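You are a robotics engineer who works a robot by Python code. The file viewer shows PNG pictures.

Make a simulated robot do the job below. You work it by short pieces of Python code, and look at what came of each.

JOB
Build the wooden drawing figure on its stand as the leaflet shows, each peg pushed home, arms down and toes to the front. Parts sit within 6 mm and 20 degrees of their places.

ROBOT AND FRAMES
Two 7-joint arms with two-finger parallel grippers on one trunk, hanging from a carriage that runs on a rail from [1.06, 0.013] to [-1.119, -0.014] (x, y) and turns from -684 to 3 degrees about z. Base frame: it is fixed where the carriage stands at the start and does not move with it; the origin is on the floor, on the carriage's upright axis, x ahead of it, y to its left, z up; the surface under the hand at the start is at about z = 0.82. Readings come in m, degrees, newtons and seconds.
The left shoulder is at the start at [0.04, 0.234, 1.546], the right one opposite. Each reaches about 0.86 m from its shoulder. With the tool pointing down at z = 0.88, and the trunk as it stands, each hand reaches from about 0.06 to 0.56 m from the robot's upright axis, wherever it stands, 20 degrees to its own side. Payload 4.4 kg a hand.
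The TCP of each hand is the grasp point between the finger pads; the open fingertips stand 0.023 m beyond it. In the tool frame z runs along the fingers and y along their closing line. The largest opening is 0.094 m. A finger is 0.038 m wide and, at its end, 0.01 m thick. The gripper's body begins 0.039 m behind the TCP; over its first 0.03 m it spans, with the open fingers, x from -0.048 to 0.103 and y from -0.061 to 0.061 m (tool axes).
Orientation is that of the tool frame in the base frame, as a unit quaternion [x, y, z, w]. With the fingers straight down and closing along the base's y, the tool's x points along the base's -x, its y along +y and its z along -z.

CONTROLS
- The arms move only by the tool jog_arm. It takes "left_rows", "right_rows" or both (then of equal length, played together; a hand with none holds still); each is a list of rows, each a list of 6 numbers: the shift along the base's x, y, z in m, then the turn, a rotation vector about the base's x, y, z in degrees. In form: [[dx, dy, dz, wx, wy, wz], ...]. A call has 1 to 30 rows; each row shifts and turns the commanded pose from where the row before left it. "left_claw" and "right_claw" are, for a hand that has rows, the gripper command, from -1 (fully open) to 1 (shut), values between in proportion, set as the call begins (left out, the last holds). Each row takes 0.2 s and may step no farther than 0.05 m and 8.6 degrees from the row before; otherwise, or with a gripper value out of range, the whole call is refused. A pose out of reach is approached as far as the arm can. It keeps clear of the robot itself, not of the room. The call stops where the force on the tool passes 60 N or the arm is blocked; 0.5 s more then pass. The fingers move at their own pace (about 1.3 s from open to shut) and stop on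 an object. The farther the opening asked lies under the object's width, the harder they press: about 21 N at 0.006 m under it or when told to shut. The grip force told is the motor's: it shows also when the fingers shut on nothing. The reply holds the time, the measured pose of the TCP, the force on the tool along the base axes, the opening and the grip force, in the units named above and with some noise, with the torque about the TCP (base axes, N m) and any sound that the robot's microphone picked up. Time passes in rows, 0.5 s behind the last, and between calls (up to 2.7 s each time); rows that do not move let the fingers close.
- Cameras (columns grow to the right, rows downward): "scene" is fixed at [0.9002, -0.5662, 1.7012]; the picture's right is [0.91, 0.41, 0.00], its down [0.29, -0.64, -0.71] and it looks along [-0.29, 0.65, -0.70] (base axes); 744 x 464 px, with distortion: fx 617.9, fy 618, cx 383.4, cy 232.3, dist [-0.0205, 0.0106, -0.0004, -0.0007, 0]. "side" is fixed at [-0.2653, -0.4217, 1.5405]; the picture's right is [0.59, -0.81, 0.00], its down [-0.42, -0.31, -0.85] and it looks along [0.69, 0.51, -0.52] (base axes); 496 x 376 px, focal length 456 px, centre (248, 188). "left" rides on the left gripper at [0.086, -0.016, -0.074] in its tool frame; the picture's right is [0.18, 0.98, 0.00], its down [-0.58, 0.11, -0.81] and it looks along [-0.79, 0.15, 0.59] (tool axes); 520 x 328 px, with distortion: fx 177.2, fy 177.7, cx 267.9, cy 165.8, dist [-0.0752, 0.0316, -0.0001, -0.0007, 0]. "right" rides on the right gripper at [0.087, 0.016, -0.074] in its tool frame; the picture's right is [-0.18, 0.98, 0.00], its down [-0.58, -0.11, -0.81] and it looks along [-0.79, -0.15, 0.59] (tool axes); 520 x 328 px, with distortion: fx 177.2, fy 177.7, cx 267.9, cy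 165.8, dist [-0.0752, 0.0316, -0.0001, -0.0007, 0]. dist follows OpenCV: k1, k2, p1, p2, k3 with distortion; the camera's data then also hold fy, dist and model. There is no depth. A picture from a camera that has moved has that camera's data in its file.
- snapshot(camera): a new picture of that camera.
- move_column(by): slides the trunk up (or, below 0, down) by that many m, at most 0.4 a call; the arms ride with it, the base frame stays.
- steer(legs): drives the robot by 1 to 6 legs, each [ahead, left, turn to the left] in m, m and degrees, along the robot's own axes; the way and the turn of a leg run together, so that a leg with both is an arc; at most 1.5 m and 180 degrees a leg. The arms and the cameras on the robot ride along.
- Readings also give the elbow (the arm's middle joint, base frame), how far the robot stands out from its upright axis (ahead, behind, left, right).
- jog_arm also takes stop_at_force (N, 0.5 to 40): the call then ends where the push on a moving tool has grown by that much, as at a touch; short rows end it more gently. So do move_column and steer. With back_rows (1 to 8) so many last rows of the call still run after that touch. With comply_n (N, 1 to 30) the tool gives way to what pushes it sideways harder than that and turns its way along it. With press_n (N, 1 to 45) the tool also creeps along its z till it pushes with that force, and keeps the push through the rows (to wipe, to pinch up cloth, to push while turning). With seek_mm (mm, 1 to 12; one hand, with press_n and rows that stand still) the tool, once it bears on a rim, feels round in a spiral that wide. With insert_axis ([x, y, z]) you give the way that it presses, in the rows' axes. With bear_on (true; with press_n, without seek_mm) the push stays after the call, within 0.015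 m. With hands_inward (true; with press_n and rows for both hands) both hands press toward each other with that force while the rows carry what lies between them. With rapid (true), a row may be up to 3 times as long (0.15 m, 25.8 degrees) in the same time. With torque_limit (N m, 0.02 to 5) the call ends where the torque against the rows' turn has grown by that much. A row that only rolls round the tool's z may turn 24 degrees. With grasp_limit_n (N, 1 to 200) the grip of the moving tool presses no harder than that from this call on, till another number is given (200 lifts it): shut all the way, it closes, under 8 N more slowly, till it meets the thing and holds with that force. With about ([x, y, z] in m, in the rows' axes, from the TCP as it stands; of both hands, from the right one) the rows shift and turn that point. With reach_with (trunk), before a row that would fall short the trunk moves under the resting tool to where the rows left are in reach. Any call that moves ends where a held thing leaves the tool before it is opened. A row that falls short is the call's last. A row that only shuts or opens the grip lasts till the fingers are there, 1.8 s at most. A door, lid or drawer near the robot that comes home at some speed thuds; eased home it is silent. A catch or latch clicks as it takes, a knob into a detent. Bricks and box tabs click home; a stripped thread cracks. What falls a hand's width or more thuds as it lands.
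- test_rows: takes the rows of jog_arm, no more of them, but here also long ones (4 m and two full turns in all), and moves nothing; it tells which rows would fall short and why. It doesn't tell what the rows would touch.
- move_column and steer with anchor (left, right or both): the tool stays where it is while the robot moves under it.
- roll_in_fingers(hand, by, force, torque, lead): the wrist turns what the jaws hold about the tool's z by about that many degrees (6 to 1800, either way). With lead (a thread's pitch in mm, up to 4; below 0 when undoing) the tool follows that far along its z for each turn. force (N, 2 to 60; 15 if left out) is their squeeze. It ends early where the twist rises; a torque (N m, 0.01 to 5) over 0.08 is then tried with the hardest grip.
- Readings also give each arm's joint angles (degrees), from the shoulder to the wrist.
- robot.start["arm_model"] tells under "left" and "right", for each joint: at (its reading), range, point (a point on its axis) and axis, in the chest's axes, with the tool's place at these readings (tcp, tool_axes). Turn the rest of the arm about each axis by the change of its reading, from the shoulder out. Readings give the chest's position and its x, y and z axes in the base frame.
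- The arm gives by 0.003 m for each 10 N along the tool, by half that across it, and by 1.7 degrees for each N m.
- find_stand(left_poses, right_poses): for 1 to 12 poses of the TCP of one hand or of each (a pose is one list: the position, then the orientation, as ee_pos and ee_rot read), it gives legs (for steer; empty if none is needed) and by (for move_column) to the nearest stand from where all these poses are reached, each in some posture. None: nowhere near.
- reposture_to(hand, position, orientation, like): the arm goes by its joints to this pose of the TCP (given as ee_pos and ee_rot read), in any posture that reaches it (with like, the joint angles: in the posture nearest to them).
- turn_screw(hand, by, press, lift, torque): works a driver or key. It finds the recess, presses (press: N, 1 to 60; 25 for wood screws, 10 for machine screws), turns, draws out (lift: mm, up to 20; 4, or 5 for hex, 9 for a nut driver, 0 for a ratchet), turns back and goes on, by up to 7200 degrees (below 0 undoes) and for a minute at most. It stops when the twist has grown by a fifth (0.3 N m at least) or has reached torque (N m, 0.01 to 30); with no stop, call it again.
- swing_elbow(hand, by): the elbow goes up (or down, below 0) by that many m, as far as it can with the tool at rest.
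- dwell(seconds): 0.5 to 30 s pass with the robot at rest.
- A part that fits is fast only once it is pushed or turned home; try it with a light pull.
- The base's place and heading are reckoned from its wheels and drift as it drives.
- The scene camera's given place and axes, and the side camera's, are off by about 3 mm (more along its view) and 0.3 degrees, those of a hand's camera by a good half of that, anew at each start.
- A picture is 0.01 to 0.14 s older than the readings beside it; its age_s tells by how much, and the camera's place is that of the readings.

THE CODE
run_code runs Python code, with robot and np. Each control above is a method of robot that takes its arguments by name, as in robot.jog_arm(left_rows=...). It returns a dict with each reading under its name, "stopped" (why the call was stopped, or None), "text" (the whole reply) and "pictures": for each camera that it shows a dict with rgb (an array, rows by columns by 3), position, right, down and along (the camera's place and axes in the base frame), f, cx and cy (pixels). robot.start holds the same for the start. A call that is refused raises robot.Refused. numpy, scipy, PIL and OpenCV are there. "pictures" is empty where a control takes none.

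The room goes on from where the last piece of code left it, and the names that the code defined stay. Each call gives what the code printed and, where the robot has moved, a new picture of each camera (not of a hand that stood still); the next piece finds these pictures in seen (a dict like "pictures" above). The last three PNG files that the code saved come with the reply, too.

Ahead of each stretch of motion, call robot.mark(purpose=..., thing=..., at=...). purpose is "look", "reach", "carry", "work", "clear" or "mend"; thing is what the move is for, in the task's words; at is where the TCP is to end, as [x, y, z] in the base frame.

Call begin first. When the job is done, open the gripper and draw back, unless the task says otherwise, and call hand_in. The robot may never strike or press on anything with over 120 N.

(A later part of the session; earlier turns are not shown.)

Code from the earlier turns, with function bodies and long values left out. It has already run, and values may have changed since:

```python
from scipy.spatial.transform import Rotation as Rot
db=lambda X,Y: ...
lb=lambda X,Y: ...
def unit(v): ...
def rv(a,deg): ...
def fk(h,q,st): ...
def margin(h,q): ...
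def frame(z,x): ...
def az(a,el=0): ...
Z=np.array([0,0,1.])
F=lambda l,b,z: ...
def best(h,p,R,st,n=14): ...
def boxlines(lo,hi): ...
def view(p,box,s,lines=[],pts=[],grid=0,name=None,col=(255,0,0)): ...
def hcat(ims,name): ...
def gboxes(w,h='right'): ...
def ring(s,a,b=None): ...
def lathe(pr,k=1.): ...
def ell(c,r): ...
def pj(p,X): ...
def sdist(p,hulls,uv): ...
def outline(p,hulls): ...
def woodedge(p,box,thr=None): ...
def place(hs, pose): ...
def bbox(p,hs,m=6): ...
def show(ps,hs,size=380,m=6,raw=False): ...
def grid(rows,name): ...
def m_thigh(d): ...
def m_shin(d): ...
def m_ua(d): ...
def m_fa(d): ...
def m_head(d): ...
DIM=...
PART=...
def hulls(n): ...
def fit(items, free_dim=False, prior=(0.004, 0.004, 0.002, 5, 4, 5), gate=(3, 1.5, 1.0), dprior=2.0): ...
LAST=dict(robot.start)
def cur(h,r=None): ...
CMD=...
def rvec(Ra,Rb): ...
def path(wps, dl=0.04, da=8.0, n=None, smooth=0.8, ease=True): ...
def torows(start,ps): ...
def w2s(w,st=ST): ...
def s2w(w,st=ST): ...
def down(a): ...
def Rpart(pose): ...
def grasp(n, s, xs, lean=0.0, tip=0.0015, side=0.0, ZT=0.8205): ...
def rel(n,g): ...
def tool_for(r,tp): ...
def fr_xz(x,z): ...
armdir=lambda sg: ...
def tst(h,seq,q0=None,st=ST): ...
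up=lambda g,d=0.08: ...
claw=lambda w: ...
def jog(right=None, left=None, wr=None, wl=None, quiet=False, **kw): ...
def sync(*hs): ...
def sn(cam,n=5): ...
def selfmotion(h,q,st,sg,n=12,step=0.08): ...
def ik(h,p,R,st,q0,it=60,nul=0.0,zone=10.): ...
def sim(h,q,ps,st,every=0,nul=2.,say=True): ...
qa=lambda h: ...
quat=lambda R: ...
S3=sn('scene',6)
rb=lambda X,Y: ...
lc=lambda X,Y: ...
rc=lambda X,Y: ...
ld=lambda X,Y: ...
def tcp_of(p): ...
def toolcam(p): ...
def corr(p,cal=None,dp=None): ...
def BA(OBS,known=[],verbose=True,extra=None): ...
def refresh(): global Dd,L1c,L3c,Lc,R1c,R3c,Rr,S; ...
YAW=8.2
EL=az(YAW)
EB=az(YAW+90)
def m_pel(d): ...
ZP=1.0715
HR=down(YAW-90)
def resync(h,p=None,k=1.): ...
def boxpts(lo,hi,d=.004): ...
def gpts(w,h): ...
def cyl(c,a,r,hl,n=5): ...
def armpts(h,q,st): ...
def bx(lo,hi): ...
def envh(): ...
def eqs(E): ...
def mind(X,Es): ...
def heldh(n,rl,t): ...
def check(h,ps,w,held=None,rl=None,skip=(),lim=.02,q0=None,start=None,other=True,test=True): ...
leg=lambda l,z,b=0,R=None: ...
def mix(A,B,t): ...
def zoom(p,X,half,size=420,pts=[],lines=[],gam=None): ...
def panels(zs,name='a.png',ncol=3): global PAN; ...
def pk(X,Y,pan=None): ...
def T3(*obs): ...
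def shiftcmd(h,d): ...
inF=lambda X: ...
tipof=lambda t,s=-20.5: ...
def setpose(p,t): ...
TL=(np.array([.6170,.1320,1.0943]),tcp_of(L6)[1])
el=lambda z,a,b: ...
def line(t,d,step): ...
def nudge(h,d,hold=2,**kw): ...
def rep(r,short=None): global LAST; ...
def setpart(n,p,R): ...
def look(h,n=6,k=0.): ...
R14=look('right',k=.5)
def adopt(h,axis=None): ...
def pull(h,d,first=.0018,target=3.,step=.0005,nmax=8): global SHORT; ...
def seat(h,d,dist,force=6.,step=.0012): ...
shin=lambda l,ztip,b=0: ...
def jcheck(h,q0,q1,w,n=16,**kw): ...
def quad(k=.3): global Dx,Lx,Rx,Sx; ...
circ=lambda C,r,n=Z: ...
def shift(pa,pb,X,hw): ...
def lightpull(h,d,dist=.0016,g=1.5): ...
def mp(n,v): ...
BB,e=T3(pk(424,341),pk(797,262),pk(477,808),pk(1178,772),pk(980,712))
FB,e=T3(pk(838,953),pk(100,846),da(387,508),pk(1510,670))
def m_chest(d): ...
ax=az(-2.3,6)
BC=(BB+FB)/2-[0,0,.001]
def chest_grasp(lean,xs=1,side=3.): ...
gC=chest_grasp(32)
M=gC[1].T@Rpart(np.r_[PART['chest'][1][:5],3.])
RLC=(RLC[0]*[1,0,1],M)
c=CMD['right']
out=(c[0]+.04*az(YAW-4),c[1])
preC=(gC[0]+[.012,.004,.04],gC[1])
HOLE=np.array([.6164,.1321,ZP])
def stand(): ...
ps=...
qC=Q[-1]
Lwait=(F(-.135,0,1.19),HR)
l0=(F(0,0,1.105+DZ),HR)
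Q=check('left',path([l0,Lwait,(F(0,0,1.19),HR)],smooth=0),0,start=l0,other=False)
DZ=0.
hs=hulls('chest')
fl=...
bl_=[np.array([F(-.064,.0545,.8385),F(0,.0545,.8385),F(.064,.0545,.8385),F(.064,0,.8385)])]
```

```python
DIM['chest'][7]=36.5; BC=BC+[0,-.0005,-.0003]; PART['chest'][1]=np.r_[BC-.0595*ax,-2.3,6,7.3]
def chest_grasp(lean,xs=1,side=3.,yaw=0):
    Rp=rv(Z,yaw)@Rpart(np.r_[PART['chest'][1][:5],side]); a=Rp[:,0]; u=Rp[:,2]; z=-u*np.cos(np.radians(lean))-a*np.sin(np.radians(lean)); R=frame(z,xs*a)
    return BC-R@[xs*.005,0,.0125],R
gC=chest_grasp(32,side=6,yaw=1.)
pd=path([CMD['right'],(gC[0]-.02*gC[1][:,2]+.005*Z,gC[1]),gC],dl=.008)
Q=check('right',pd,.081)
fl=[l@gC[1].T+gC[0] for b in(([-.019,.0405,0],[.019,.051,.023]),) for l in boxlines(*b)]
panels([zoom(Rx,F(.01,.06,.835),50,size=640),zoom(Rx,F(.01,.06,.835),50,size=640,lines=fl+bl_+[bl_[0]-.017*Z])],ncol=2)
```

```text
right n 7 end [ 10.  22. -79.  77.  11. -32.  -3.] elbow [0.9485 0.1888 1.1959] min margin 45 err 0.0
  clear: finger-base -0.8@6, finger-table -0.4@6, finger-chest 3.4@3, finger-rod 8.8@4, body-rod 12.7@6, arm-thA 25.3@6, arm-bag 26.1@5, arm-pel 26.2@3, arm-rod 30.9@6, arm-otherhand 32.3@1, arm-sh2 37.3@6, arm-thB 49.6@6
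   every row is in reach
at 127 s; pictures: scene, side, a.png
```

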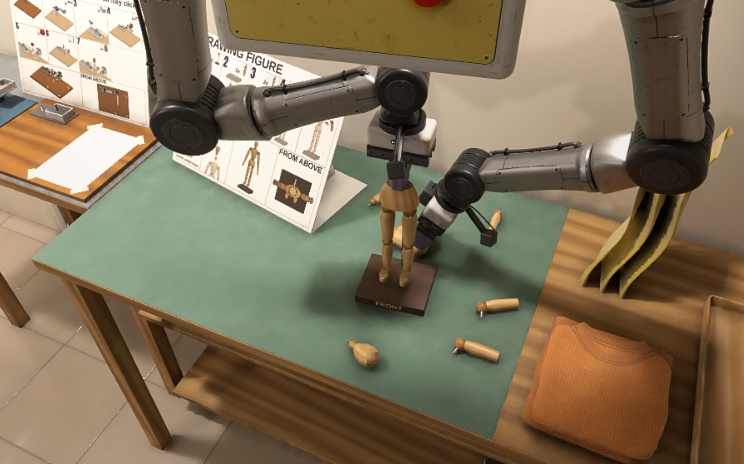

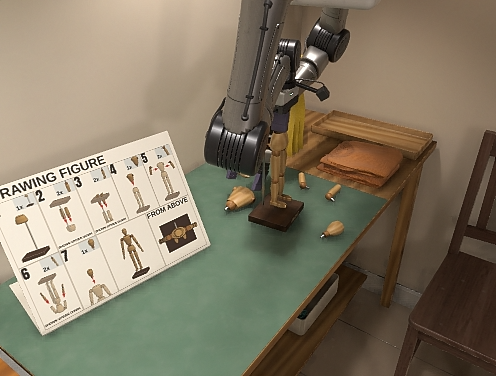

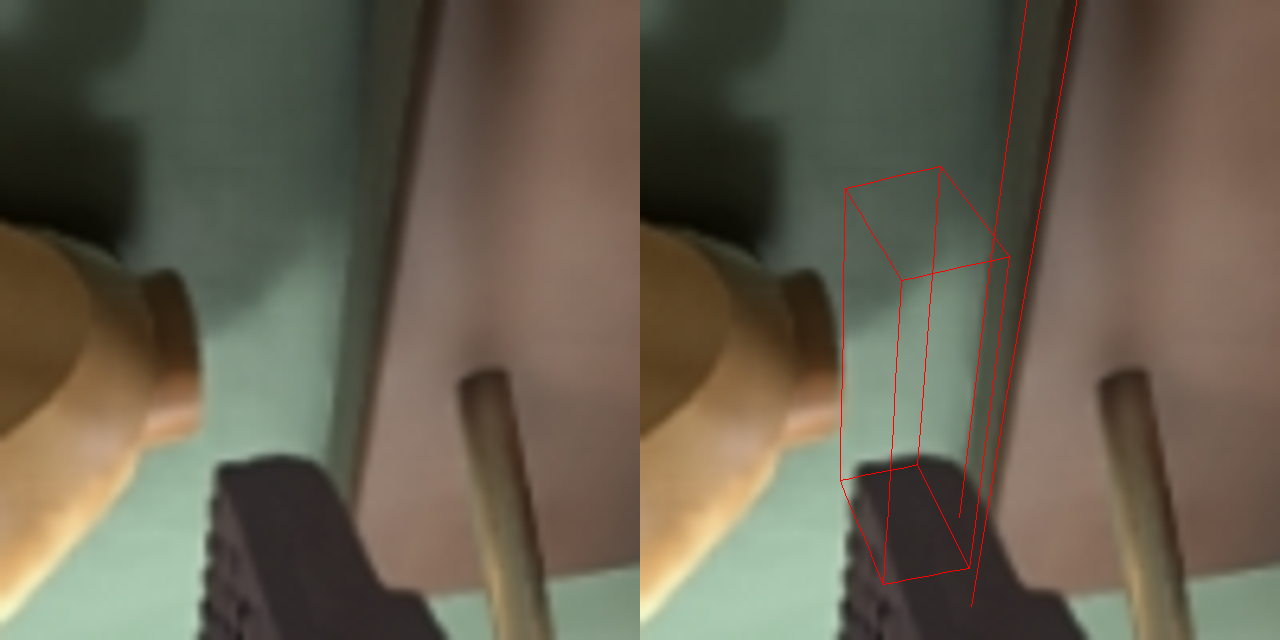

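```python
gC=(BC-gC[1]@[.008,0,.014]+[0,.0012,0],gC[1])
mid=(gC[0]-.012*gC[1][:,2]+.008*Z,gC[1])
pd=path([CMD['right'],mid],dl=.012); pe=line(mid,gC[0]-mid[0],.004)
Q=check('right',pd+pe,.081)
r=jog(right=pd+pe,stop_at_force=5)
if not r['stopped']:
    r=jog(right=[gC],wr=0)
quad()
hs=hulls('chest')
panels([zoom(Rx,BC,90,size=640,lines=[hs[1][-28:],hs[2][:28],hs[2][28:]]),zoom(Dx,BC,30,size=640,lines=outline(corr(Dx),hs))],ncol=2)
```

```text
right n 8 end [ 10.  22. -79.  77.  11. -33.  -3.] elbow [0.9483 0.1898 1.1961] min margin 45 err 0.0
  clear: finger-chest 1.8@3, finger-base 1.9@7, finger-table 2.3@7, finger-rod 9.3@4, body-rod 12.7@7, arm-pel 24.6@2, arm-thA 26.0@6, arm-bag 26.5@6, arm-rod 28.9@7, arm-otherhand 30.6@1, arm-sh2 38.8@6, arm-thB 49.4@7
   every row is in reach
l pos [0.617, 0.1331, 1.0942] F [-0.8, -1.4, 23.5] T [0.02, 0.1, 0.0] w 0.0 17.0 q [7, 16, -82, 124, 10, -108, 80] elb [0.317, 0.031, 1.184]
r pos [0.6177, 0.2434, 0.8575] F [0.1, -0.4, -0.4] T [0.0, 0.01, 0.02] w 0.081 0.1 q [10, 22, -79, 78, 11, -33, -3] elb [0.95, 0.188, 1.197]
   time_s: 129.7; left_still pressing with: 25; chest position: [0.6355, 0.0081, 1.5484]; stops so far: 1
right meas-cmd mm [0.7624 0.0523 0.0874] deg [ 0.0241 -0.1208  0.1062]
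l pos [0.617, 0.1331, 1.0942] F [-0.67, -1.42, 23.81] T [0.06, 0.05, -0.02] w 0.0 16.3 q [7, 16, -82, 124, 10, -108, 80] elb [0.317, 0.031, 1.184]
r pos [0.6174, 0.2435, 0.8577] F [0.16, -0.04, 0.12] T [0.02, -0.01, -0.02] w 0.0723 21.1 q [10, 22, -79, 78, 11, -33, -3] elb [0.948, 0.188, 1.195]
   time_s: 130.9; left_still pressing with: 25; chest position: [0.6355, 0.0081, 1.5484]; stops so far: 1
right meas-cmd mm [0.4624 0.1523 0.2874] deg [ 0.0241 -0.1208  0.1062]
right offset mm [0.8 0.1 0.7] deg [ 0.09 -0.12  0.12]
at 131 s; pictures: scene, right, side, a.png
```

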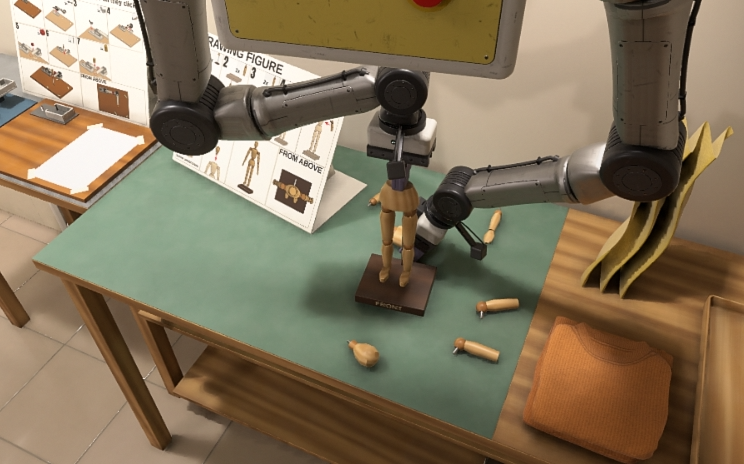

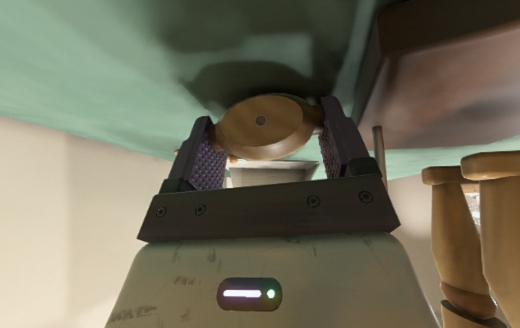

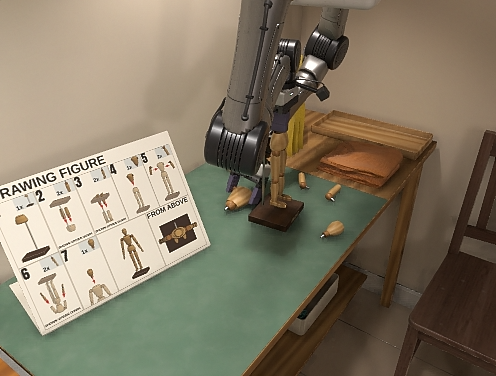

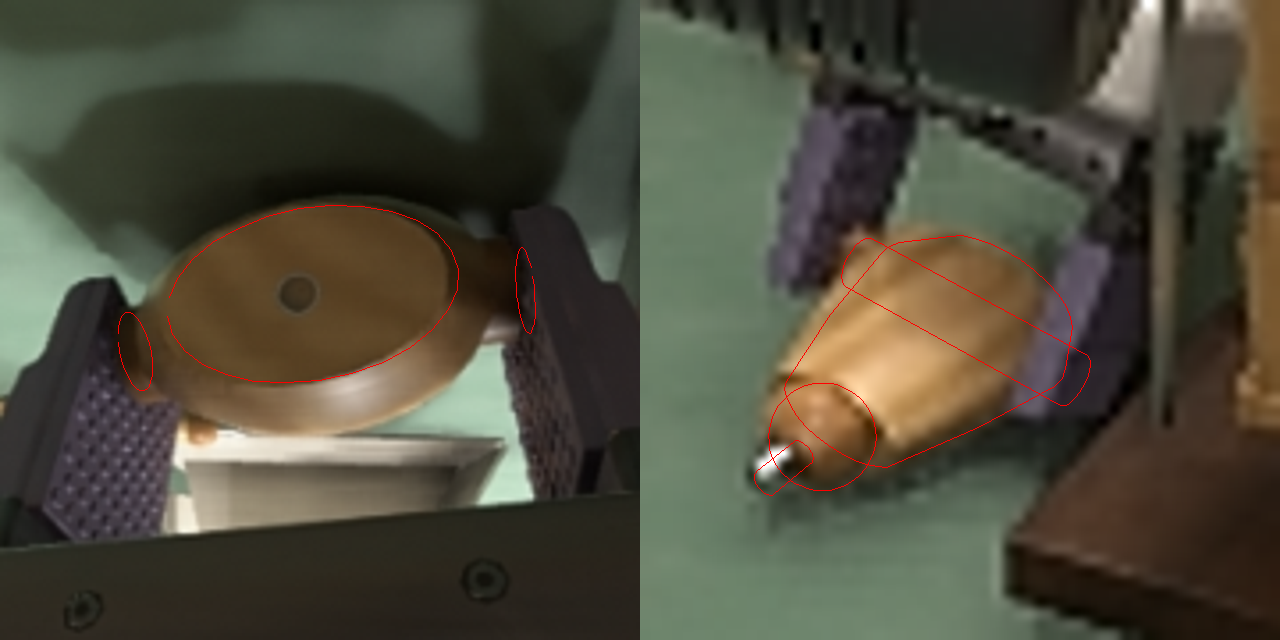

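```python
M=gC[1].T@rv(Z,1.)@Rpart(np.r_[PART['chest'][1][:5],6.]); RL=(np.array([.008,0,.014])-M[:,0]*.0595,M); print(RL)
CMD['left']=(np.array([.6170,.1325,1.090]),HR)
robot.mark(purpose='carry',thing='chest',at=[.615,.144,1.165])
r=jog(right=line(CMD['right'],[.002,.008,.016],.01),left=line(CMD['left'],.016*Z,.008))
r=robot.move_column(by=0.07); rep(r)
for h in CMD: shiftcmd(h,[0,0,70])
Lx=look('left',k=.9); Rx=look('right',k=.7)
Sx=sn('scene');Dx=sn('side')
print('pelvis shift',shift(S3,Sx,HOLE,(10,6)))
Rch=fr_xz(Z,EB); t=tool_for(RL,(HOLE+Z*(.023+.012),Rch)); print(t[0])
s0=CMD['right']
p2=path([s0,(np.array([.655,.275,1.0]),mix(gC[1],t[1],.25)),(np.array([.655,.235,1.13]),mix(gC[1],t[1],.65)),(t[0]+.008*Z+.03*EB,mix(gC[1],t[1],.95)),t],da=8.5)
Lwait=(F(-.135,0,1.185),HR); pl=path([CMD['left'],Lwait],dl=.025)
Q=check('right',p2,.072,'chest',RL,other=Lwait); print(np.round(Q[::3]))
Q=check('left',pl,0)
print(robot.test_rows(right_rows=torows(CMD['right'],p2),left_rows=torows(CMD['left'],pl+[pl[-1]]*(len(p2)-len(pl))))['text'])
L23=Lx
panels([zoom(Lx,HOLE,25,pts=[HOLE]),zoom(Sx,HOLE,15,pts=[HOLE]),zoom(Dx,HOLE,15,pts=[HOLE])])
```

```text
(array([-0.0425,  0.    ,  0.0455]), array([[ 0.848 ,  0.    , -0.5299],
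       [-0.    , -1.    ,  0.    ],
       [-0.5299,  0.    , -0.848 ]]))
l pos [0.6159, 0.1322, 1.1015] F [-0.2, 0.4, 0.1] T [0.02, -0.04, -0.02] w 0.0 16.4 q [7, 16, -81, 124, 10, -110, 80] elb [0.318, 0.03, 1.18]
r pos [0.617, 0.2506, 0.8733] F [0.1, 0.5, -0.8] T [-0.04, -0.02, 0.02] w 0.0723 21.0 q [11, 24, -79, 82, 12, -35, -4] elb [0.958, 0.195, 1.201]
   time_s: 131.8; chest position: [0.6355, 0.0079, 1.5482]; stops so far: 1
right meas-cmd mm [-2.1881 -0.7814 -0.3263] deg [-0.0032 -0.0849  0.0703]
left meas-cmd mm [-1.1 -0.3 -4.5] deg [-0.1732  0.15   -0.1731]
l pos [0.6164, 0.1314, 1.1713] F [-0.1, -1.4, 0.5] T [0.02, -0.02, 0.0] w 0.0 16.4 q [7, 16, -81, 124, 10, -110, 80] elb [0.317, 0.031, 1.251]
r pos [0.6189, 0.2502, 0.942] F [-0.2, -0.4, -0.7] T [0.02, 0.0, 0.01] w 0.0723 20.7 q [12, 24, -80, 81, 12, -35, -3] elb [0.958, 0.196, 1.27]
   time_s: 133.2; chest position: [0.6358, 0.0081, 1.6171]; stops so far: 1
left offset mm [-0.5 -1.3 -5. ] deg [-0.27  0.19 -0.22]
right offset mm [-0.8 -0.4 -0.7] deg [-0.01 -0.09  0.09]
pelvis shift (0.6804, 0.7, -0.2)
[0.6141 0.148  1.1666]
right n 15 end [  14.   17.  -67.  103.   77. -107.   83.] elbow [0.9141 0.2164 1.2652] min margin 4 err 0.0
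  clear: part-pel 12.4@14, part-rod 14.8@12, arm-rod 32.2@0, arm-pel 46.9@0
   right hand would fall short: row 13, 14, 15 (row 13: the arm would meet the other arm; short by 0.009 m and 4.0 degrees; the last pose is in reach with the trunk moved by -0.25 m; with reach_with the robot looks for a place from which the rows are in reach)
[[  12.   24.  -80.   84.   15.  -40.   -1.]
 [  15.   27.  -75.   94.   29.  -65.    8.]
 [  16.   25.  -69.  103.   41.  -90.   25.]
 [  16.   22.  -63.  107.   55. -108.   46.]
 [  17.   17.  -65.  103.   72. -111.   72.]]
left n 7 end [   8.   40.  -78.  139.   16. -101.   79.] elbow [ 0.1782 -0.0027  1.3125] min margin 5 err 0.0
  clear: 
   every row is in reach
every row is in reach
at 133 s; pictures: scene, right, left, side, a.png
```

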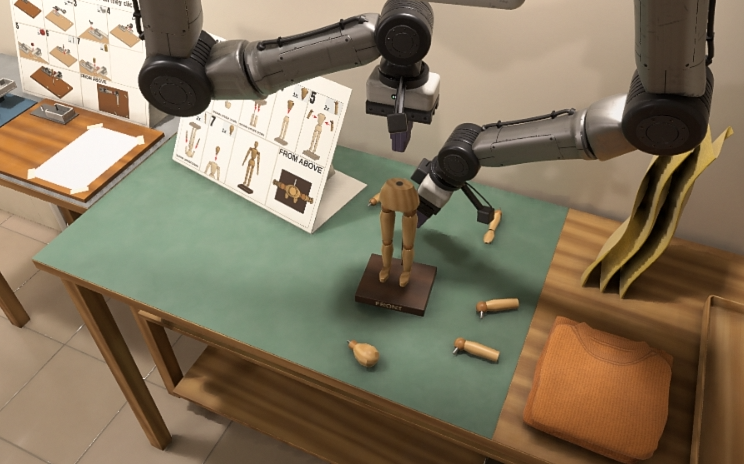

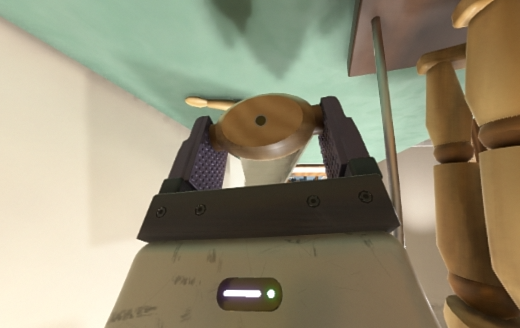

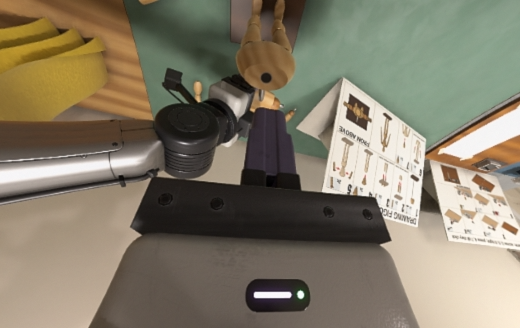

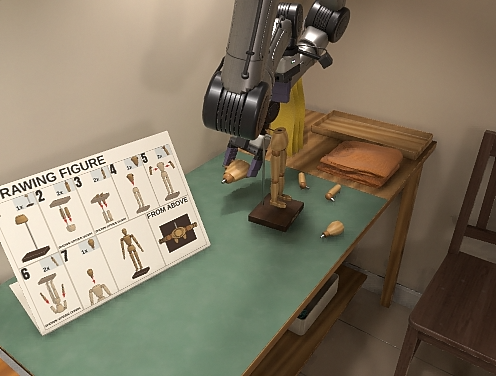

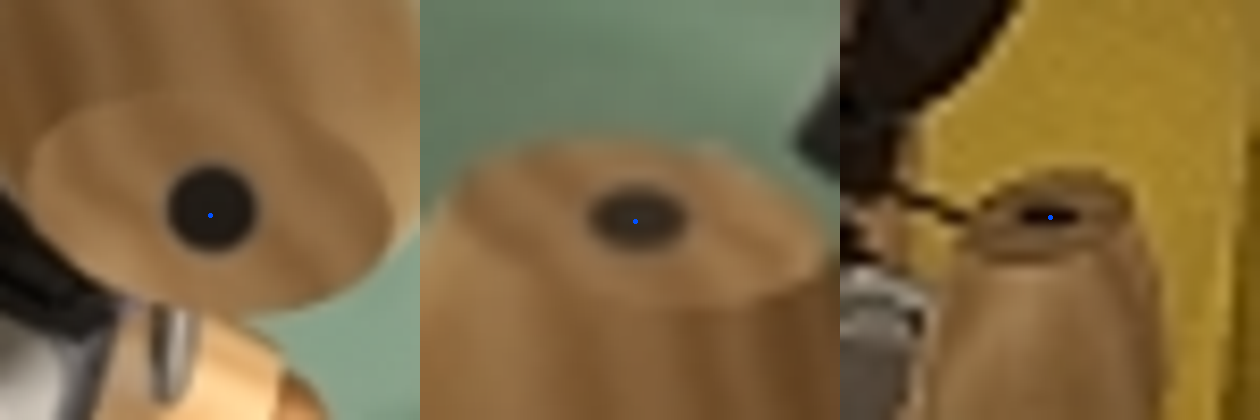

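```python
r=jog(right=p2,left=pl)
def quad(k=.3,kl=None):
    global Rx,Lx,Sx,Dx,TL
    Rx=look('right',k=k);Sx=sn('scene');Dx=sn('side')
    if kl is None: Lx=sn('left');setpose(Lx,TL)
    else: Lx=look('left',k=kl); TL=tcp_of(Lx)
quad(.3,.4)
a=tipof(CMD['right'],-23); nk=tipof(CMD['right'],76); hs=heldh('chest',RL,CMD['right'])
panels([zoom(Lx,a,21,pts=[a,HOLE]),zoom(Sx,a,15,pts=[a,HOLE]),zoom(Dx,a,15,pts=[a,HOLE])]+[zoom(p,tipof(CMD['right'],35),hw,pts=[nk],lines=outline(corr(p),hs)) for p,hw in((Lx,70),(Sx,35),(Dx,28))])
```

```text
l pos [0.4839, 0.1128, 1.1848] F [0.1, 0.5, -0.1] T [-0.05, -0.02, 0.02] w 0.0 16.4 q [6, 39, -76, 139, 16, -101, 77] elb [0.181, -0.007, 1.311]
r pos [0.6138, 0.1473, 1.1671] F [-0.1, -0.4, -0.7] T [-0.01, -0.02, 0.0] w 0.0723 20.7 q [22, 20, -77, 103, 84, -98, 84] elb [0.92, 0.26, 1.283]
   time_s: 136.7; chest position: [0.6358, 0.0082, 1.6172]; stops so far: 1
right meas-cmd mm [-0.302  -0.7473  0.4655] deg [ 0.1307 -0.2665 -0.1692]
left meas-cmd mm [ 1.6556  0.3507 -0.2   ] deg [ 0.0232 -0.3232 -0.1731]
right offset mm [-0.2  0.3  0.4] deg [ 0.11 -0.27 -0.19]
left offset mm [ 1.6  1.2 -0.6] deg [ 0.01 -0.3  -0.26]
at 137 s; pictures: scene, right, left, side, a.png
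```

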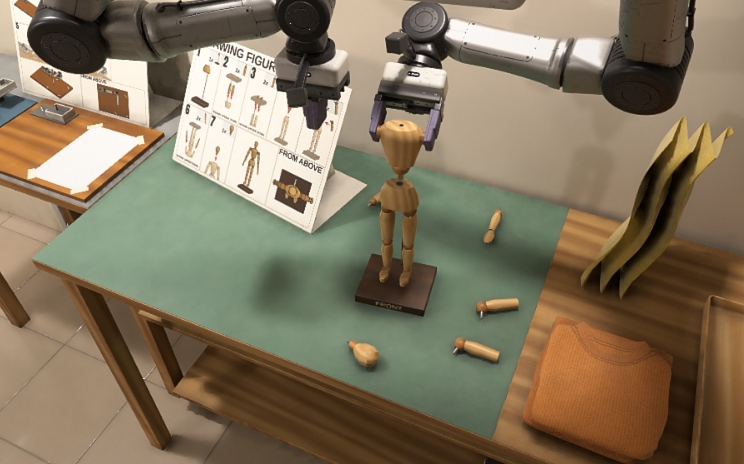

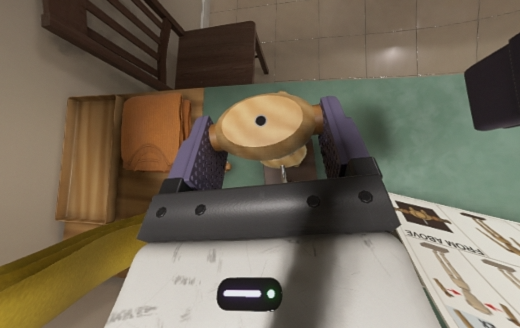

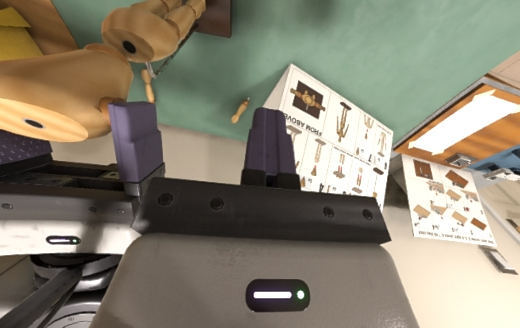

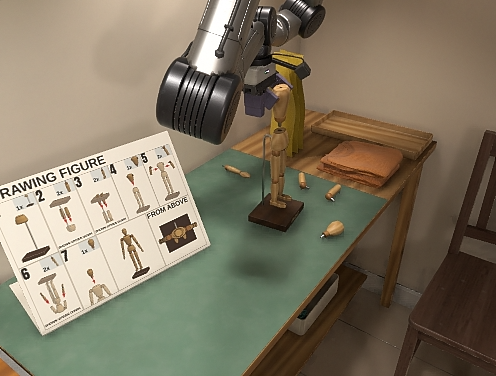

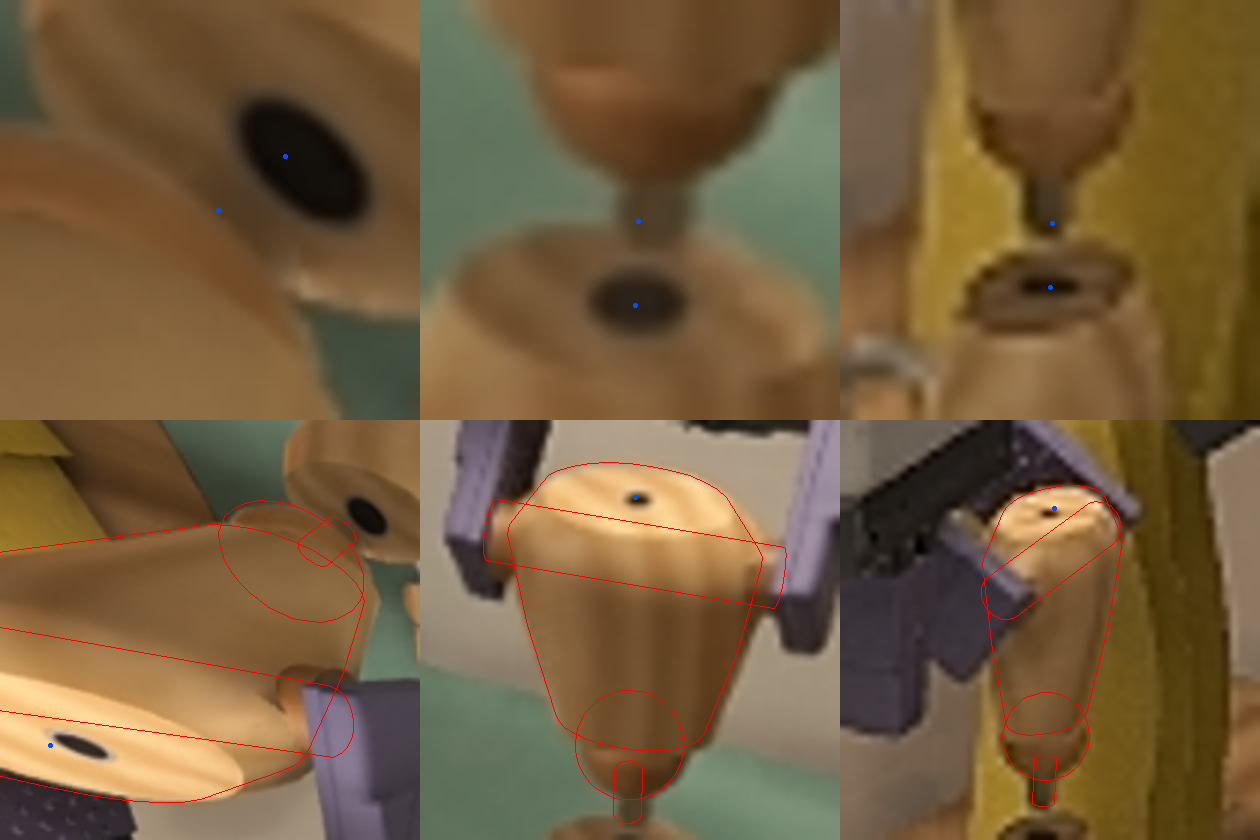

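```python
X,e=T3(pk(654,224),pk(1047,224)); print('tip',inF(X),e)
H,e=T3(pk(636,301),pk(1049,286)); print('hole',inF(H),e)
N,e=T3(pk(638,499),pk(1049,513)); print('neck',inF(N),e,np.linalg.norm(N-X))
print(inF(T3(pk(638,499),pk(1049,513),(Rx,(260.3,120.4)))[0]),inF(nk))
def align(c,X,axis,Xt,axt,k=1.):
    w=np.cross(unit(axis),unit(axt))*k; W=Rot.from_rotvec(w).as_matrix(); print('turn',np.degrees(w)); return Xt+W@(c[0]-X),W@c[1]
t=align(CMD['right'],X,N-X,H+.004*Z,Z,.8); print((t[0]-CMD['right'][0])*1000)
```

```text
tip [   2.0975    1.9672 1082.5543] [np.float64(0.2), np.float64(0.2)]
hole [   0.5551    0.5923 1071.8321] [np.float64(0.1), np.float64(0.1)]
neck [   0.5589    2.3699 1180.9013] [np.float64(0.1), np.float64(0.1)] 0.09835984300363758
[   0.3901    1.1967 1181.5841] [   0.4922    0.4042 1182.628 ]
turn [ 0.0835  0.7364 -0.    ]
[-0.2477 -1.7036 -6.662 ]
at 137 s; pictures: none, as the robot has not moved
```

```python
r=jog(right=[t]); 
robot.mark(purpose='work',thing='chest, peg into the pelvis',at=(t[0]-.014*Z).tolist())
r=seat('right',-Z,.019)
if 'snap' in r['text'] and 'pop' not in r['text']:
    robot.mark(purpose='work',thing='chest, light pull',at=(CMD['right'][0]+.002*Z).tolist())
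    print(lightpull('right',Z))
quad(0)
panels([zoom(p,F(0,0,1.11),hw,size=600) for p,hw in((Sx,45),(Dx,35))],ncol=2)
```

```text
l pos [0.4839, 0.1126, 1.1847] F [-0.4, -0.2, -0.2] T [0.04, -0.01, 0.0] w 0.0 16.6 q [6, 39, -76, 139, 16, -101, 77] elb [0.181, -0.007, 1.311]
r pos [0.6142, 0.1476, 1.1608] F [-0.7, -0.5, -1.4] T [0.0, -0.01, 0.01] w 0.0723 21.3 q [22, 20, -77, 102, 83, -97, 83] elb [0.919, 0.257, 1.286]
   time_s: 137.2; chest position: [0.6358, 0.0081, 1.6172]; stops so far: 1
right meas-cmd mm [0.4138 1.1706 0.6937] deg [ 0.0887  0.0305 -0.0752]
l pos [0.4839, 0.1126, 1.1847] F [-0.5, 0.4, -0.5] T [-0.01, -0.01, 0.03] w 0.0 16.6 q [6, 39, -76, 139, 16, -101, 77] elb [0.181, -0.007, 1.311]
r pos [0.6129, 0.1476, 1.1451] F [1.2, 0.8, -0.4] T [-0.07, -0.03, -0.01] w 0.0723 21.0 q [21, 19, -77, 100, 82, -97, 80] elb [0.916, 0.255, 1.283]
   time_s: 140.8; chest position: [0.6358, 0.0081, 1.6171]; heard: snap; stops so far: 1; stopped in row 15 (right hand): the force on the tool changed by as much as was asked; the commanded pose now lies on the row's line, as far along as the tool got
right meas-cmd mm [-0.8862  1.1706  3.9937] deg [-0.0135 -0.0871 -0.104 ]
  went 15.4 mm
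l pos [0.4838, 0.1128, 1.1848] F [0.21, 0.01, -0.07] T [0.0, 0.0, 0.0] w 0.0 17.0 q [6, 39, -76, 139, 16, -101, 77] elb [0.181, -0.007, 1.311]
r pos [0.6129, 0.1476, 1.1452] F [-0.65, 1.13, -0.42] T [0.01, -0.01, -0.02] w 0.0725 2.9 q [21, 19, -77, 100, 82, -97, 80] elb [0.918, 0.255, 1.282]
   time_s: 141.4; chest position: [0.6357, 0.0083, 1.6171]; stops so far: 1
right meas-cmd mm [-0.8862  1.1706  0.5134] deg [-0.048  -0.0582 -0.2214]
l pos [0.4839, 0.1126, 1.1848] F [0.01, 0.03, 0.27] T [0.01, 0.0, -0.01] w 0.0 16.8 q [6, 39, -76, 139, 16, -101, 77] elb [0.181, -0.007, 1.311]
r pos [0.6139, 0.1458, 1.1452] F [-0.8, 1.09, -2.15] T [0.02, -0.02, 0.03] w 0.0726 2.4 q [22, 19, -77, 100, 82, -97, 81] elb [0.916, 0.253, 1.281]
   time_s: 142.3; chest position: [0.6358, 0.0081, 1.6171]; stops so far: 1
right meas-cmd mm [ 0.1138 -0.6294 -1.0866] deg [-0.079  -0.1631 -0.0673]
True
right offset mm [ 0.   0.4 -0.4] deg [-0.05 -0.11  0.  ]
at 142 s; pictures: scene, right, side, a.png
```

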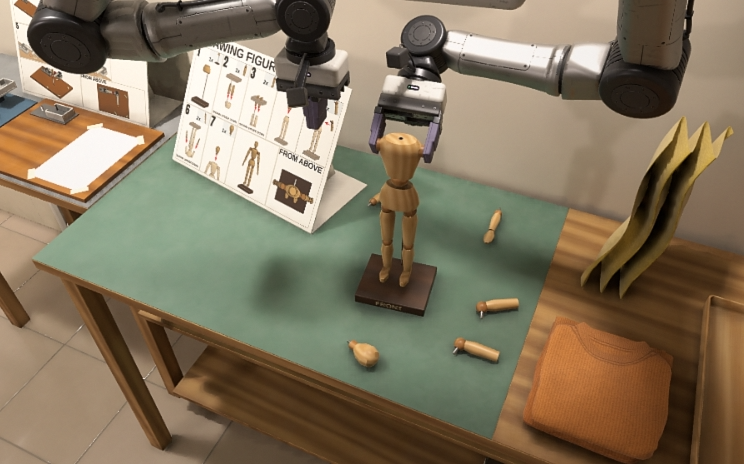

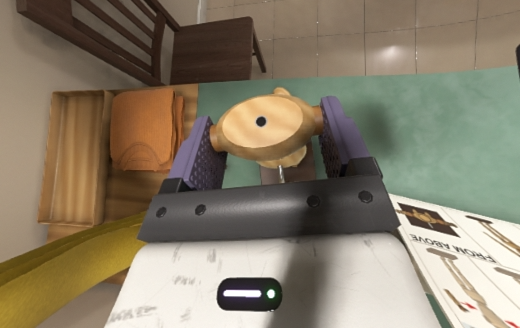

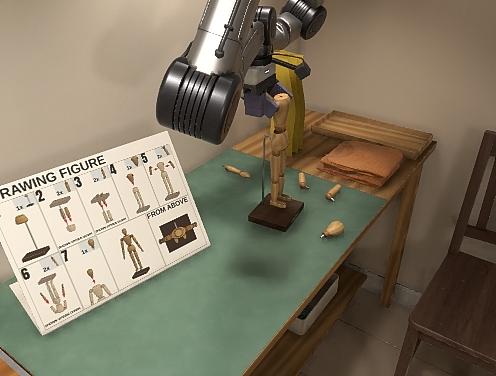

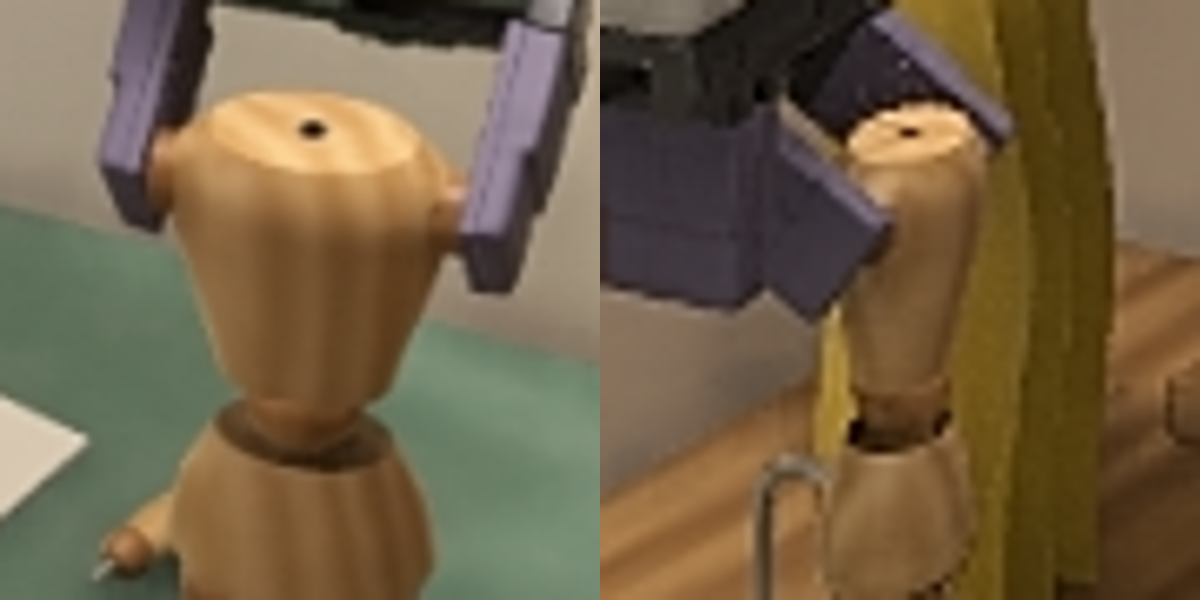

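```python
N,e=T3(pk(313,129),pk(910,132),(Rx,(260.8,121.0))); print('neck',inF(N),e)
setpart('chest',N-.076*Z,Rch)
c=CMD['right']; out=(c[0]+.045*EB,c[1])
_=check('right',path([c,out],dl=.025),.088)
robot.mark(purpose='clear',thing='chest',at=out[0].tolist())
r=jog(right=[c],wr=.088); assert LAST['right_grip_width']>.085
r=jog(right=path([c,out],dl=.025),grasp_limit_n=200)
quad(.4); R24,L24,S24,D24=Rx,Lx,Sx,Dx
SH={s:N-.0165*Z+s*.0365*EL for s in(1,-1)}; pts=[N,SH[1],SH[-1]]
ua=[mp(n,v) for n in('ua1','ua2') for v in([0,0,0],[66,0,0],[-5.4,-20.3,0])]
panels([zoom(Lx,SH[-1]+.01*EL,60,size=540,pts=pts),zoom(Sx,N-.015*Z,30,size=540,pts=pts),zoom(Dx,N-.015*Z,18,size=540,pts=pts),zoom(Rx,N-.015*Z,67,size=540,pts=pts),zoom(R14,ua[0]+[.02,-.03,0],77,size=540,pts=ua),zoom(Sx,ua[0]+[.02,-.04,0],45,size=540,pts=ua)])
```

```text
neck [   0.5559   -0.2602 1159.5068] [np.float64(0.6), np.float64(0.9), np.float64(0.9)]
right n 3 end [ 25.  18. -75.  95.  85. -99.  77.] elbow [0.9066 0.2751 1.2896] min margin 16 err 0.0
  clear: finger-chest 6.8@0
   every row is in reach
l pos [0.4839, 0.1126, 1.1847] F [0.07, -0.19, 0.03] T [0.01, -0.03, 0.01] w 0.0 16.3 q [6, 39, -76, 139, 16, -101, 77] elb [0.181, -0.007, 1.311]
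r pos [0.6134, 0.1475, 1.1466] F [-0.18, 0.26, -1.16] T [0.01, -0.02, 0.02] w 0.0876 0.0 q [22, 19, -77, 100, 82, -97, 81] elb [0.916, 0.253, 1.281]
   time_s: 143.1; chest position: [0.6358, 0.0081, 1.6172]; stops so far: 1
right meas-cmd mm [-0.3862  1.0706  0.3134] deg [-0.0895 -0.0215 -0.1455]
l pos [0.4839, 0.1127, 1.1847] F [0.6, -0.1, -0.1] T [0.0, -0.02, 0.01] w 0.0 16.4 q [6, 39, -76, 139, 16, -101, 77] elb [0.181, -0.007, 1.311]
r pos [0.607, 0.1924, 1.1483] F [0.5, -0.2, -0.5] T [-0.01, 0.02, -0.05] w 0.0876 0.0 q [25, 18, -75, 95, 85, -99, 77] elb [0.907, 0.276, 1.287]
   time_s: 144.1; chest position: [0.6358, 0.0082, 1.6172]; stops so far: 1
right meas-cmd mm [-0.3679  1.4306  2.0134] deg [-0.0423 -0.1215 -0.0018]
right offset mm [-0.5  1.2  1.6] deg [-0.05 -0.12  0.07]
at 144 s; pictures: scene, right, side, a.png
```

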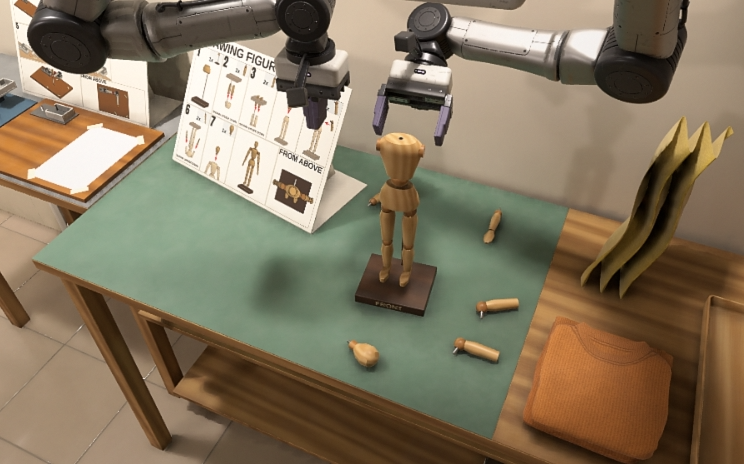

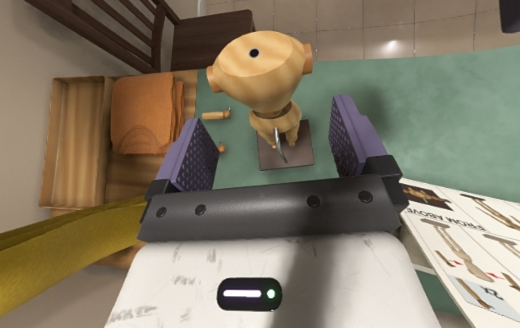

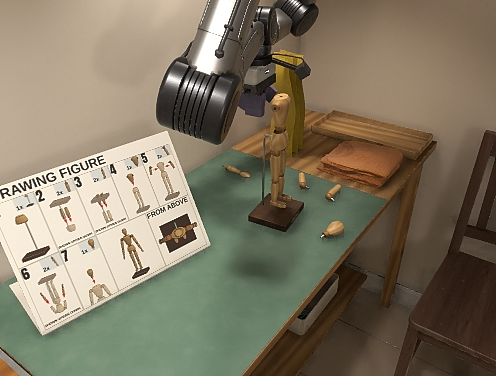

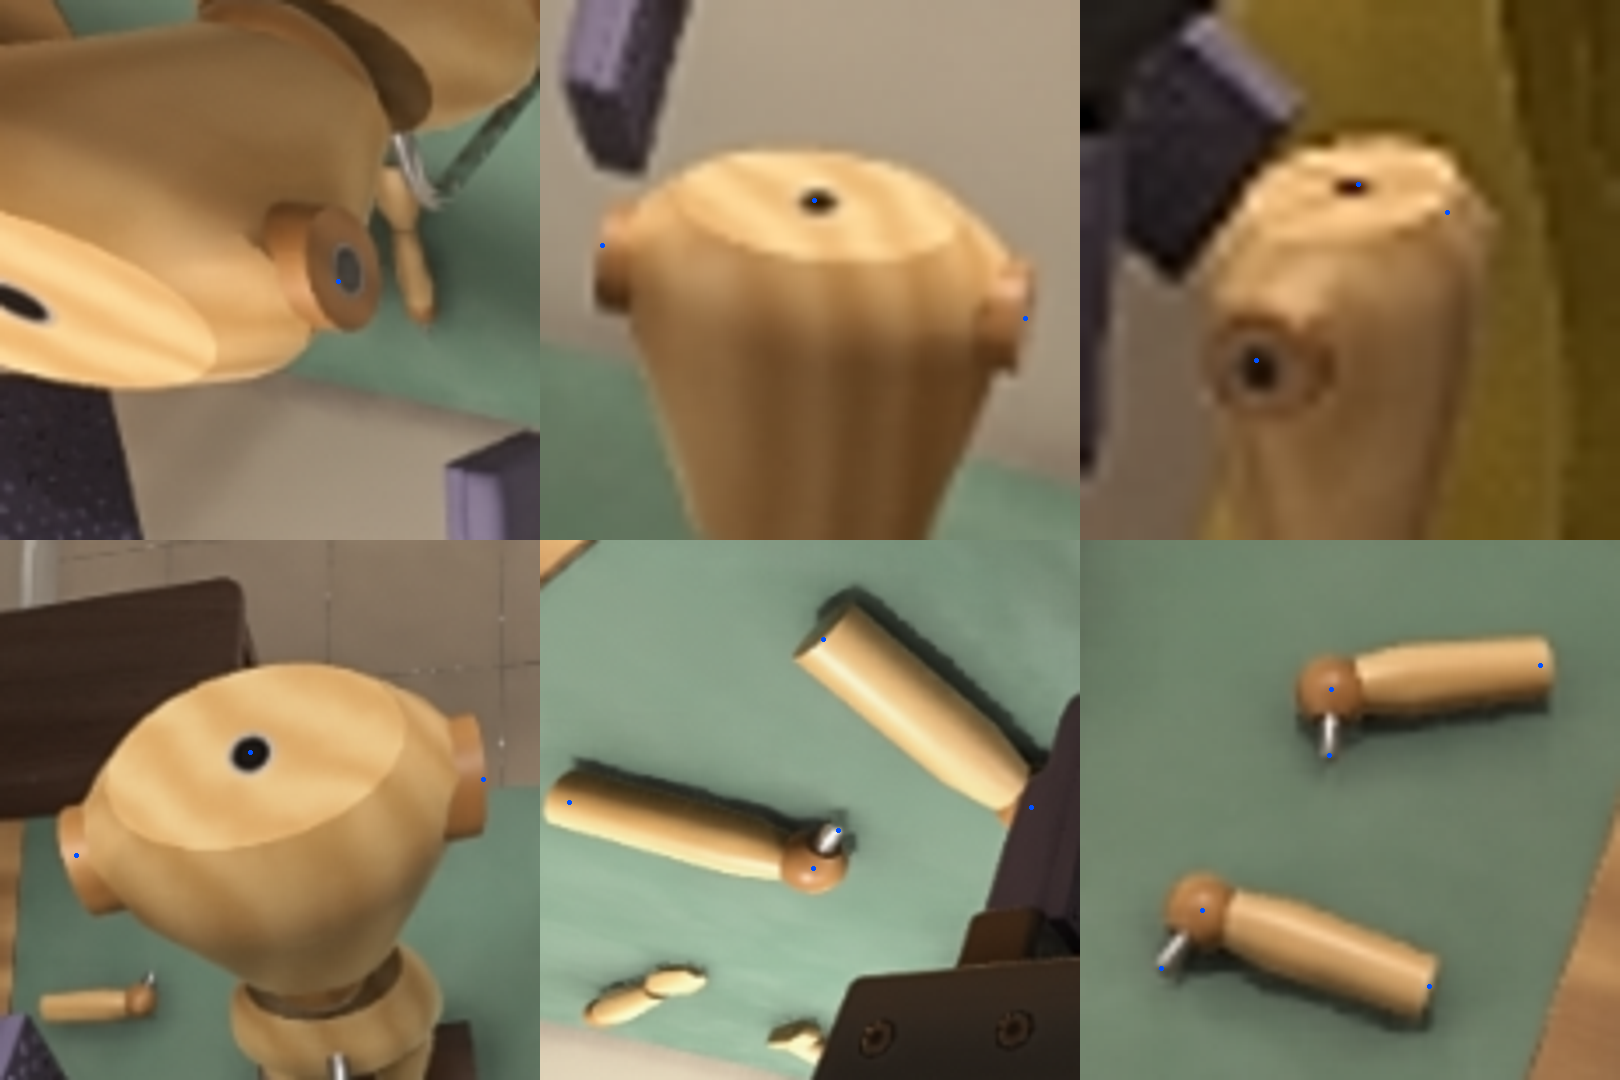

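```python
X,e=T3(pk(347,269),pk(603,252),pk(1258,369),pk(480,776)); print(inF(X),e); SH[-1]=X
X,e=T3(pk(1025,319),pk(75,858)); print(inF(X),e); SH[1]=X
N,e=T3(pk(20,302),pk(818,201),pk(1352,186),pk(250,754)); print(inF(N),e)
DIM['chest']=np.array([14,20.5,27.3,32.5,24,76,6.1,36.5,59.]); setpart('chest',N-.076*Z,Rch)
DIM['ua']=np.array([10.4,8.6,10.6,9.7,8.6,67,105.]); PART['ua1'][1][3]=35.3; PART['ua2'][1][5]=17.
T_uaF=(SH[1]+.01*EL,fr_xz(armdir(1),-EB)); T_uaN=(SH[-1]-.01*EL,fr_xz(armdir(-1),EB))
Lhold=(N+.023*Z,HR)
c=CMD['right']
for lean in(5,15):
    print('== near, lean',lean)
    g=grasp('ua1',46,-1,lean,ZT=.821); rl=rel('ua1',g); t=tool_for(rl,T_uaN); print(t[0],t[1][:,2])
    q,e=ik('right',*t,stand(),[35,5,-90,85,98,-95,64],200)
    check('right',[t],.026,'ua1',rl,q0=q,start=t,other=Lhold)
    print('== far, lean',lean)
    g=grasp('ua2',46,-1,lean,ZT=.821); rl=rel('ua2',g); t=tool_for(rl,T_uaF); print(t[0],t[1][:,2])
    for q0 in([-19,34,-82,117,-87,-69,-103],[-30,30,-60,110,100,50,70]):
        q,e=ik('right',*t,stand(),q0,200)
        check('right',[t],.026,'ua2',rl,q0=q,start=t,other=Lhold)
```

```text
[ -36.0963   -1.1308 1141.6797] [np.float64(1.1), np.float64(0.6), np.float64(0.5), np.float64(0.8)]
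[  37.1543   -0.0282 1142.8771] [np.float64(0.3), np.float64(0.3)]
[   0.3601    0.4034 1158.8223] [np.float64(1.4), np.float64(0.6), np.float64(0.5), np.float64(0.9)]
== near, lean 5
[0.5524 0.1367 1.0998] [ 0.3947 -0.9047 -0.1603]
right n 1 end [  30.   -3.  -94.   59.  105. -106.   45.] elbow [0.7687 0.2676 1.2934] min margin 9 err 0.0
  clear: part-chest -6.4@0, finger-chest 4.8@0, part-otherhand 14.4@0, finger-pel 17.1@0, arm-leaflet 33.9@0, arm-otherhand 37.6@0
== far, lean 5
[0.6803 0.1263 1.1009] [-0.392   0.906  -0.1596]
right n 1 end [ -16.   28.  -82.   96. -100.  -75.  -82.] elbow [1.0231 0.0409 1.2855] min margin 40 err 0.0
  clear: part-chest -5.9@0, finger-chest 4.5@0, part-otherhand 13.2@0, body-otherhand 13.6@0, finger-pel 17.0@0
right n 1 end [-27.  26. -66.  96.  70.  64. 101.] elbow [ 1.0209 -0.0189  1.3004] min margin 39 err 0.0
  clear: part-chest -5.9@0, finger-chest 4.5@0, part-otherhand 13.2@0, body-otherhand 13.6@0, finger-pel 17.0@0
== near, lean 15
[0.5522 0.139  1.1034] [ 0.338  -0.8837 -0.3238]
right n 1 end [ 31.   2. -93.  69.  99. -99.  49.] elbow [0.7933 0.2811 1.2951] min margin 16 err 0.0
  clear: part-chest -6.4@0, finger-chest 5.2@0, body-otherhand 9.1@0, part-otherhand 14.4@0, finger-pel 20.0@0, arm-leaflet 39.8@0, arm-otherhand 45.0@0
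== far, lean 15
[0.6805 0.1239 1.1043] [-0.3354  0.8849 -0.3231]
right n 1 end [-18.  29. -80. 102. -90. -73. -91.] elbow [1.029  0.0306 1.2904] min margin 42 err 0.0
  clear: part-chest -5.9@0, body-otherhand 4.0@0, finger-chest 5.0@0, part-otherhand 13.2@0, finger-pel 19.8@0, arm-otherhand 44.5@0
right n 1 end [-31.  25. -63. 102.  81.  59.  90.] elbow [ 1.0234 -0.0377  1.3093] min margin 35 err 0.0
  clear: part-chest -5.9@0, body-otherhand 4.0@0, finger-chest 5.0@0, part-otherhand 13.2@0, finger-pel 19.8@0, arm-otherhand 44.8@0
at 144 s; pictures: none, as the robot has not moved
```

```python
SH[-1]=F(-.0361,-.0004,1.1421); SH[1]=F(.0370,.0001,1.1425); N=F(.0004,.0001,1.159)
T_uaF=(SH[1]+.01*EL,fr_xz(armdir(1),-EB)); T_uaN=(SH[-1]-.01*EL,fr_xz(armdir(-1),EB))
HR2=down(YAW-90-12); Lhold=(N+.023*Z,HR2)
gU1=grasp('ua1',46,-1,7,ZT=.821); rl1=rel('ua1',gU1); tN=tool_for(rl1,T_uaN)
gU2=grasp('ua2',46,-1,3,ZT=.821); rl2=rel('ua2',gU2); tF=tool_for(rl2,T_uaF)
c=CMD['right']
pa=path([c,(np.array([.70,.235,1.10]),mix(c[1],gU1[1],.3)),(np.array([.80,.185,.95]),mix(c[1],gU1[1],.9)),up(gU1,.04)])
Q=check('right',pa,.06); Q=check('right',path([pa[-1],gU1]),.036,q0=Q[-1],start=pa[-1],other=Lhold)
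preN=(tN[0]-.022*EL,tN[1])
pb=path([gU1,up(gU1,.04),(np.array([.73,.24,1.0]),mix(gU1[1],tN[1],.35)),(np.array([.60,.235,1.10]),mix(gU1[1],tN[1],.8)),(preN[0]+.04*EB+.008*Z+.01*EL,mix(gU1[1],tN[1],.95)),preN])
Q=check('right',pb,.02,'ua1',rl1,q0=Q[-1],start=gU1,other=Lhold); print(np.round(Q[::3]))
Q=check('right',path([preN,tN],dl=.01),.027,'ua1',rl1,q0=Q[-1],start=preN,other=Lhold)
pl=path([CMD['left'],(F(-.05,0,1.195),HR2),(Lhold[0]+.005*Z,HR2)],dl=.02,n=len(pa))
_=check('left',pl,0,other=False,test=False)
def tboth(rs,ls):
    n=max(len(rs),len(ls)); print(robot.test_rows(right_rows=torows(CMD['right'],rs+[rs[-1]]*(n-len(rs))),left_rows=torows(CMD['left'],ls+[ls[-1]]*(n-len(ls))))['text'])
tboth(pa,pl)
tboth(pa[3::4]+[pa[-1],gU1]+pb[1::2]+[preN,tN],[pl[-1],Lhold])
preF=(tF[0]+.022*EL,tF[1])
pd=path([gU2,up(gU2,.05),(np.array([.76,.09,1.02]),mix(gU2[1],tF[1],.55)),preF])
tboth(pa[3::4]+[pa[-1],up(gU2),gU2]+pd[1::2]+[preF,tF],[pl[-1],Lhold])
```

```text
right n 13 end [ -5.  32. -69.  81.   4. -53. 137.] elbow [1.027  0.117  1.2831] min margin 17 err 0.0
  clear: body-chest 16.8@6, finger-chest 17.4@0
   every row is in reach
right n 2 end [ -4.  27. -70.  69.   4. -46. 136.] elbow [0.9961 0.1174 1.269 ] min margin 36 err 0.0
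  clear: finger-table 1.4@1, finger-ua1 7.5@1
right n 18 end [  27.   -6.  -88.   56.   98. -109.   45.] elbow [0.7533 0.2494 1.2889] min margin 6 err 0.0
  clear: part-chest 7.7@16, part-table 9.2@0, finger-table 10.9@0, arm-leaflet 18.7@16, arm-otherhand 29.2@17, arm-bag 48.7@4
[[  -4.   29.  -69.   75.    4.  -49.  136.]
 [   5.   35.  -74.   89.   29.  -59.  116.]
 [  16.   34.  -75.   92.   56.  -71.   94.]
 [  23.   26.  -76.   86.   73.  -84.   78.]
 [  28.   16.  -77.   77.   87.  -98.   64.]
 [  29.    0.  -82.   62.   95. -108.   52.]]
right n 4 end [  29.   -2.  -91.   61.  101. -106.   46.] elbow [0.7758 0.2637 1.2896] min margin 7 err 0.0
  clear: part-chest -6.3@3, finger-chest 4.3@3, part-otherhand 14.2@3, body-otherhand 15.2@3, finger-pel 17.5@3, arm-leaflet 21.6@0, arm-otherhand 32.6@0
left n 13 end [  16.   16.  -88.  127.   17. -111.   78.] elbow [0.3051 0.0798 1.2629] min margin 4 err 0.0
  clear: finger-chest 5.2@12
every row is in reach
every row is in reach
every row is in reach
at 144 s; pictures: scene, side
```

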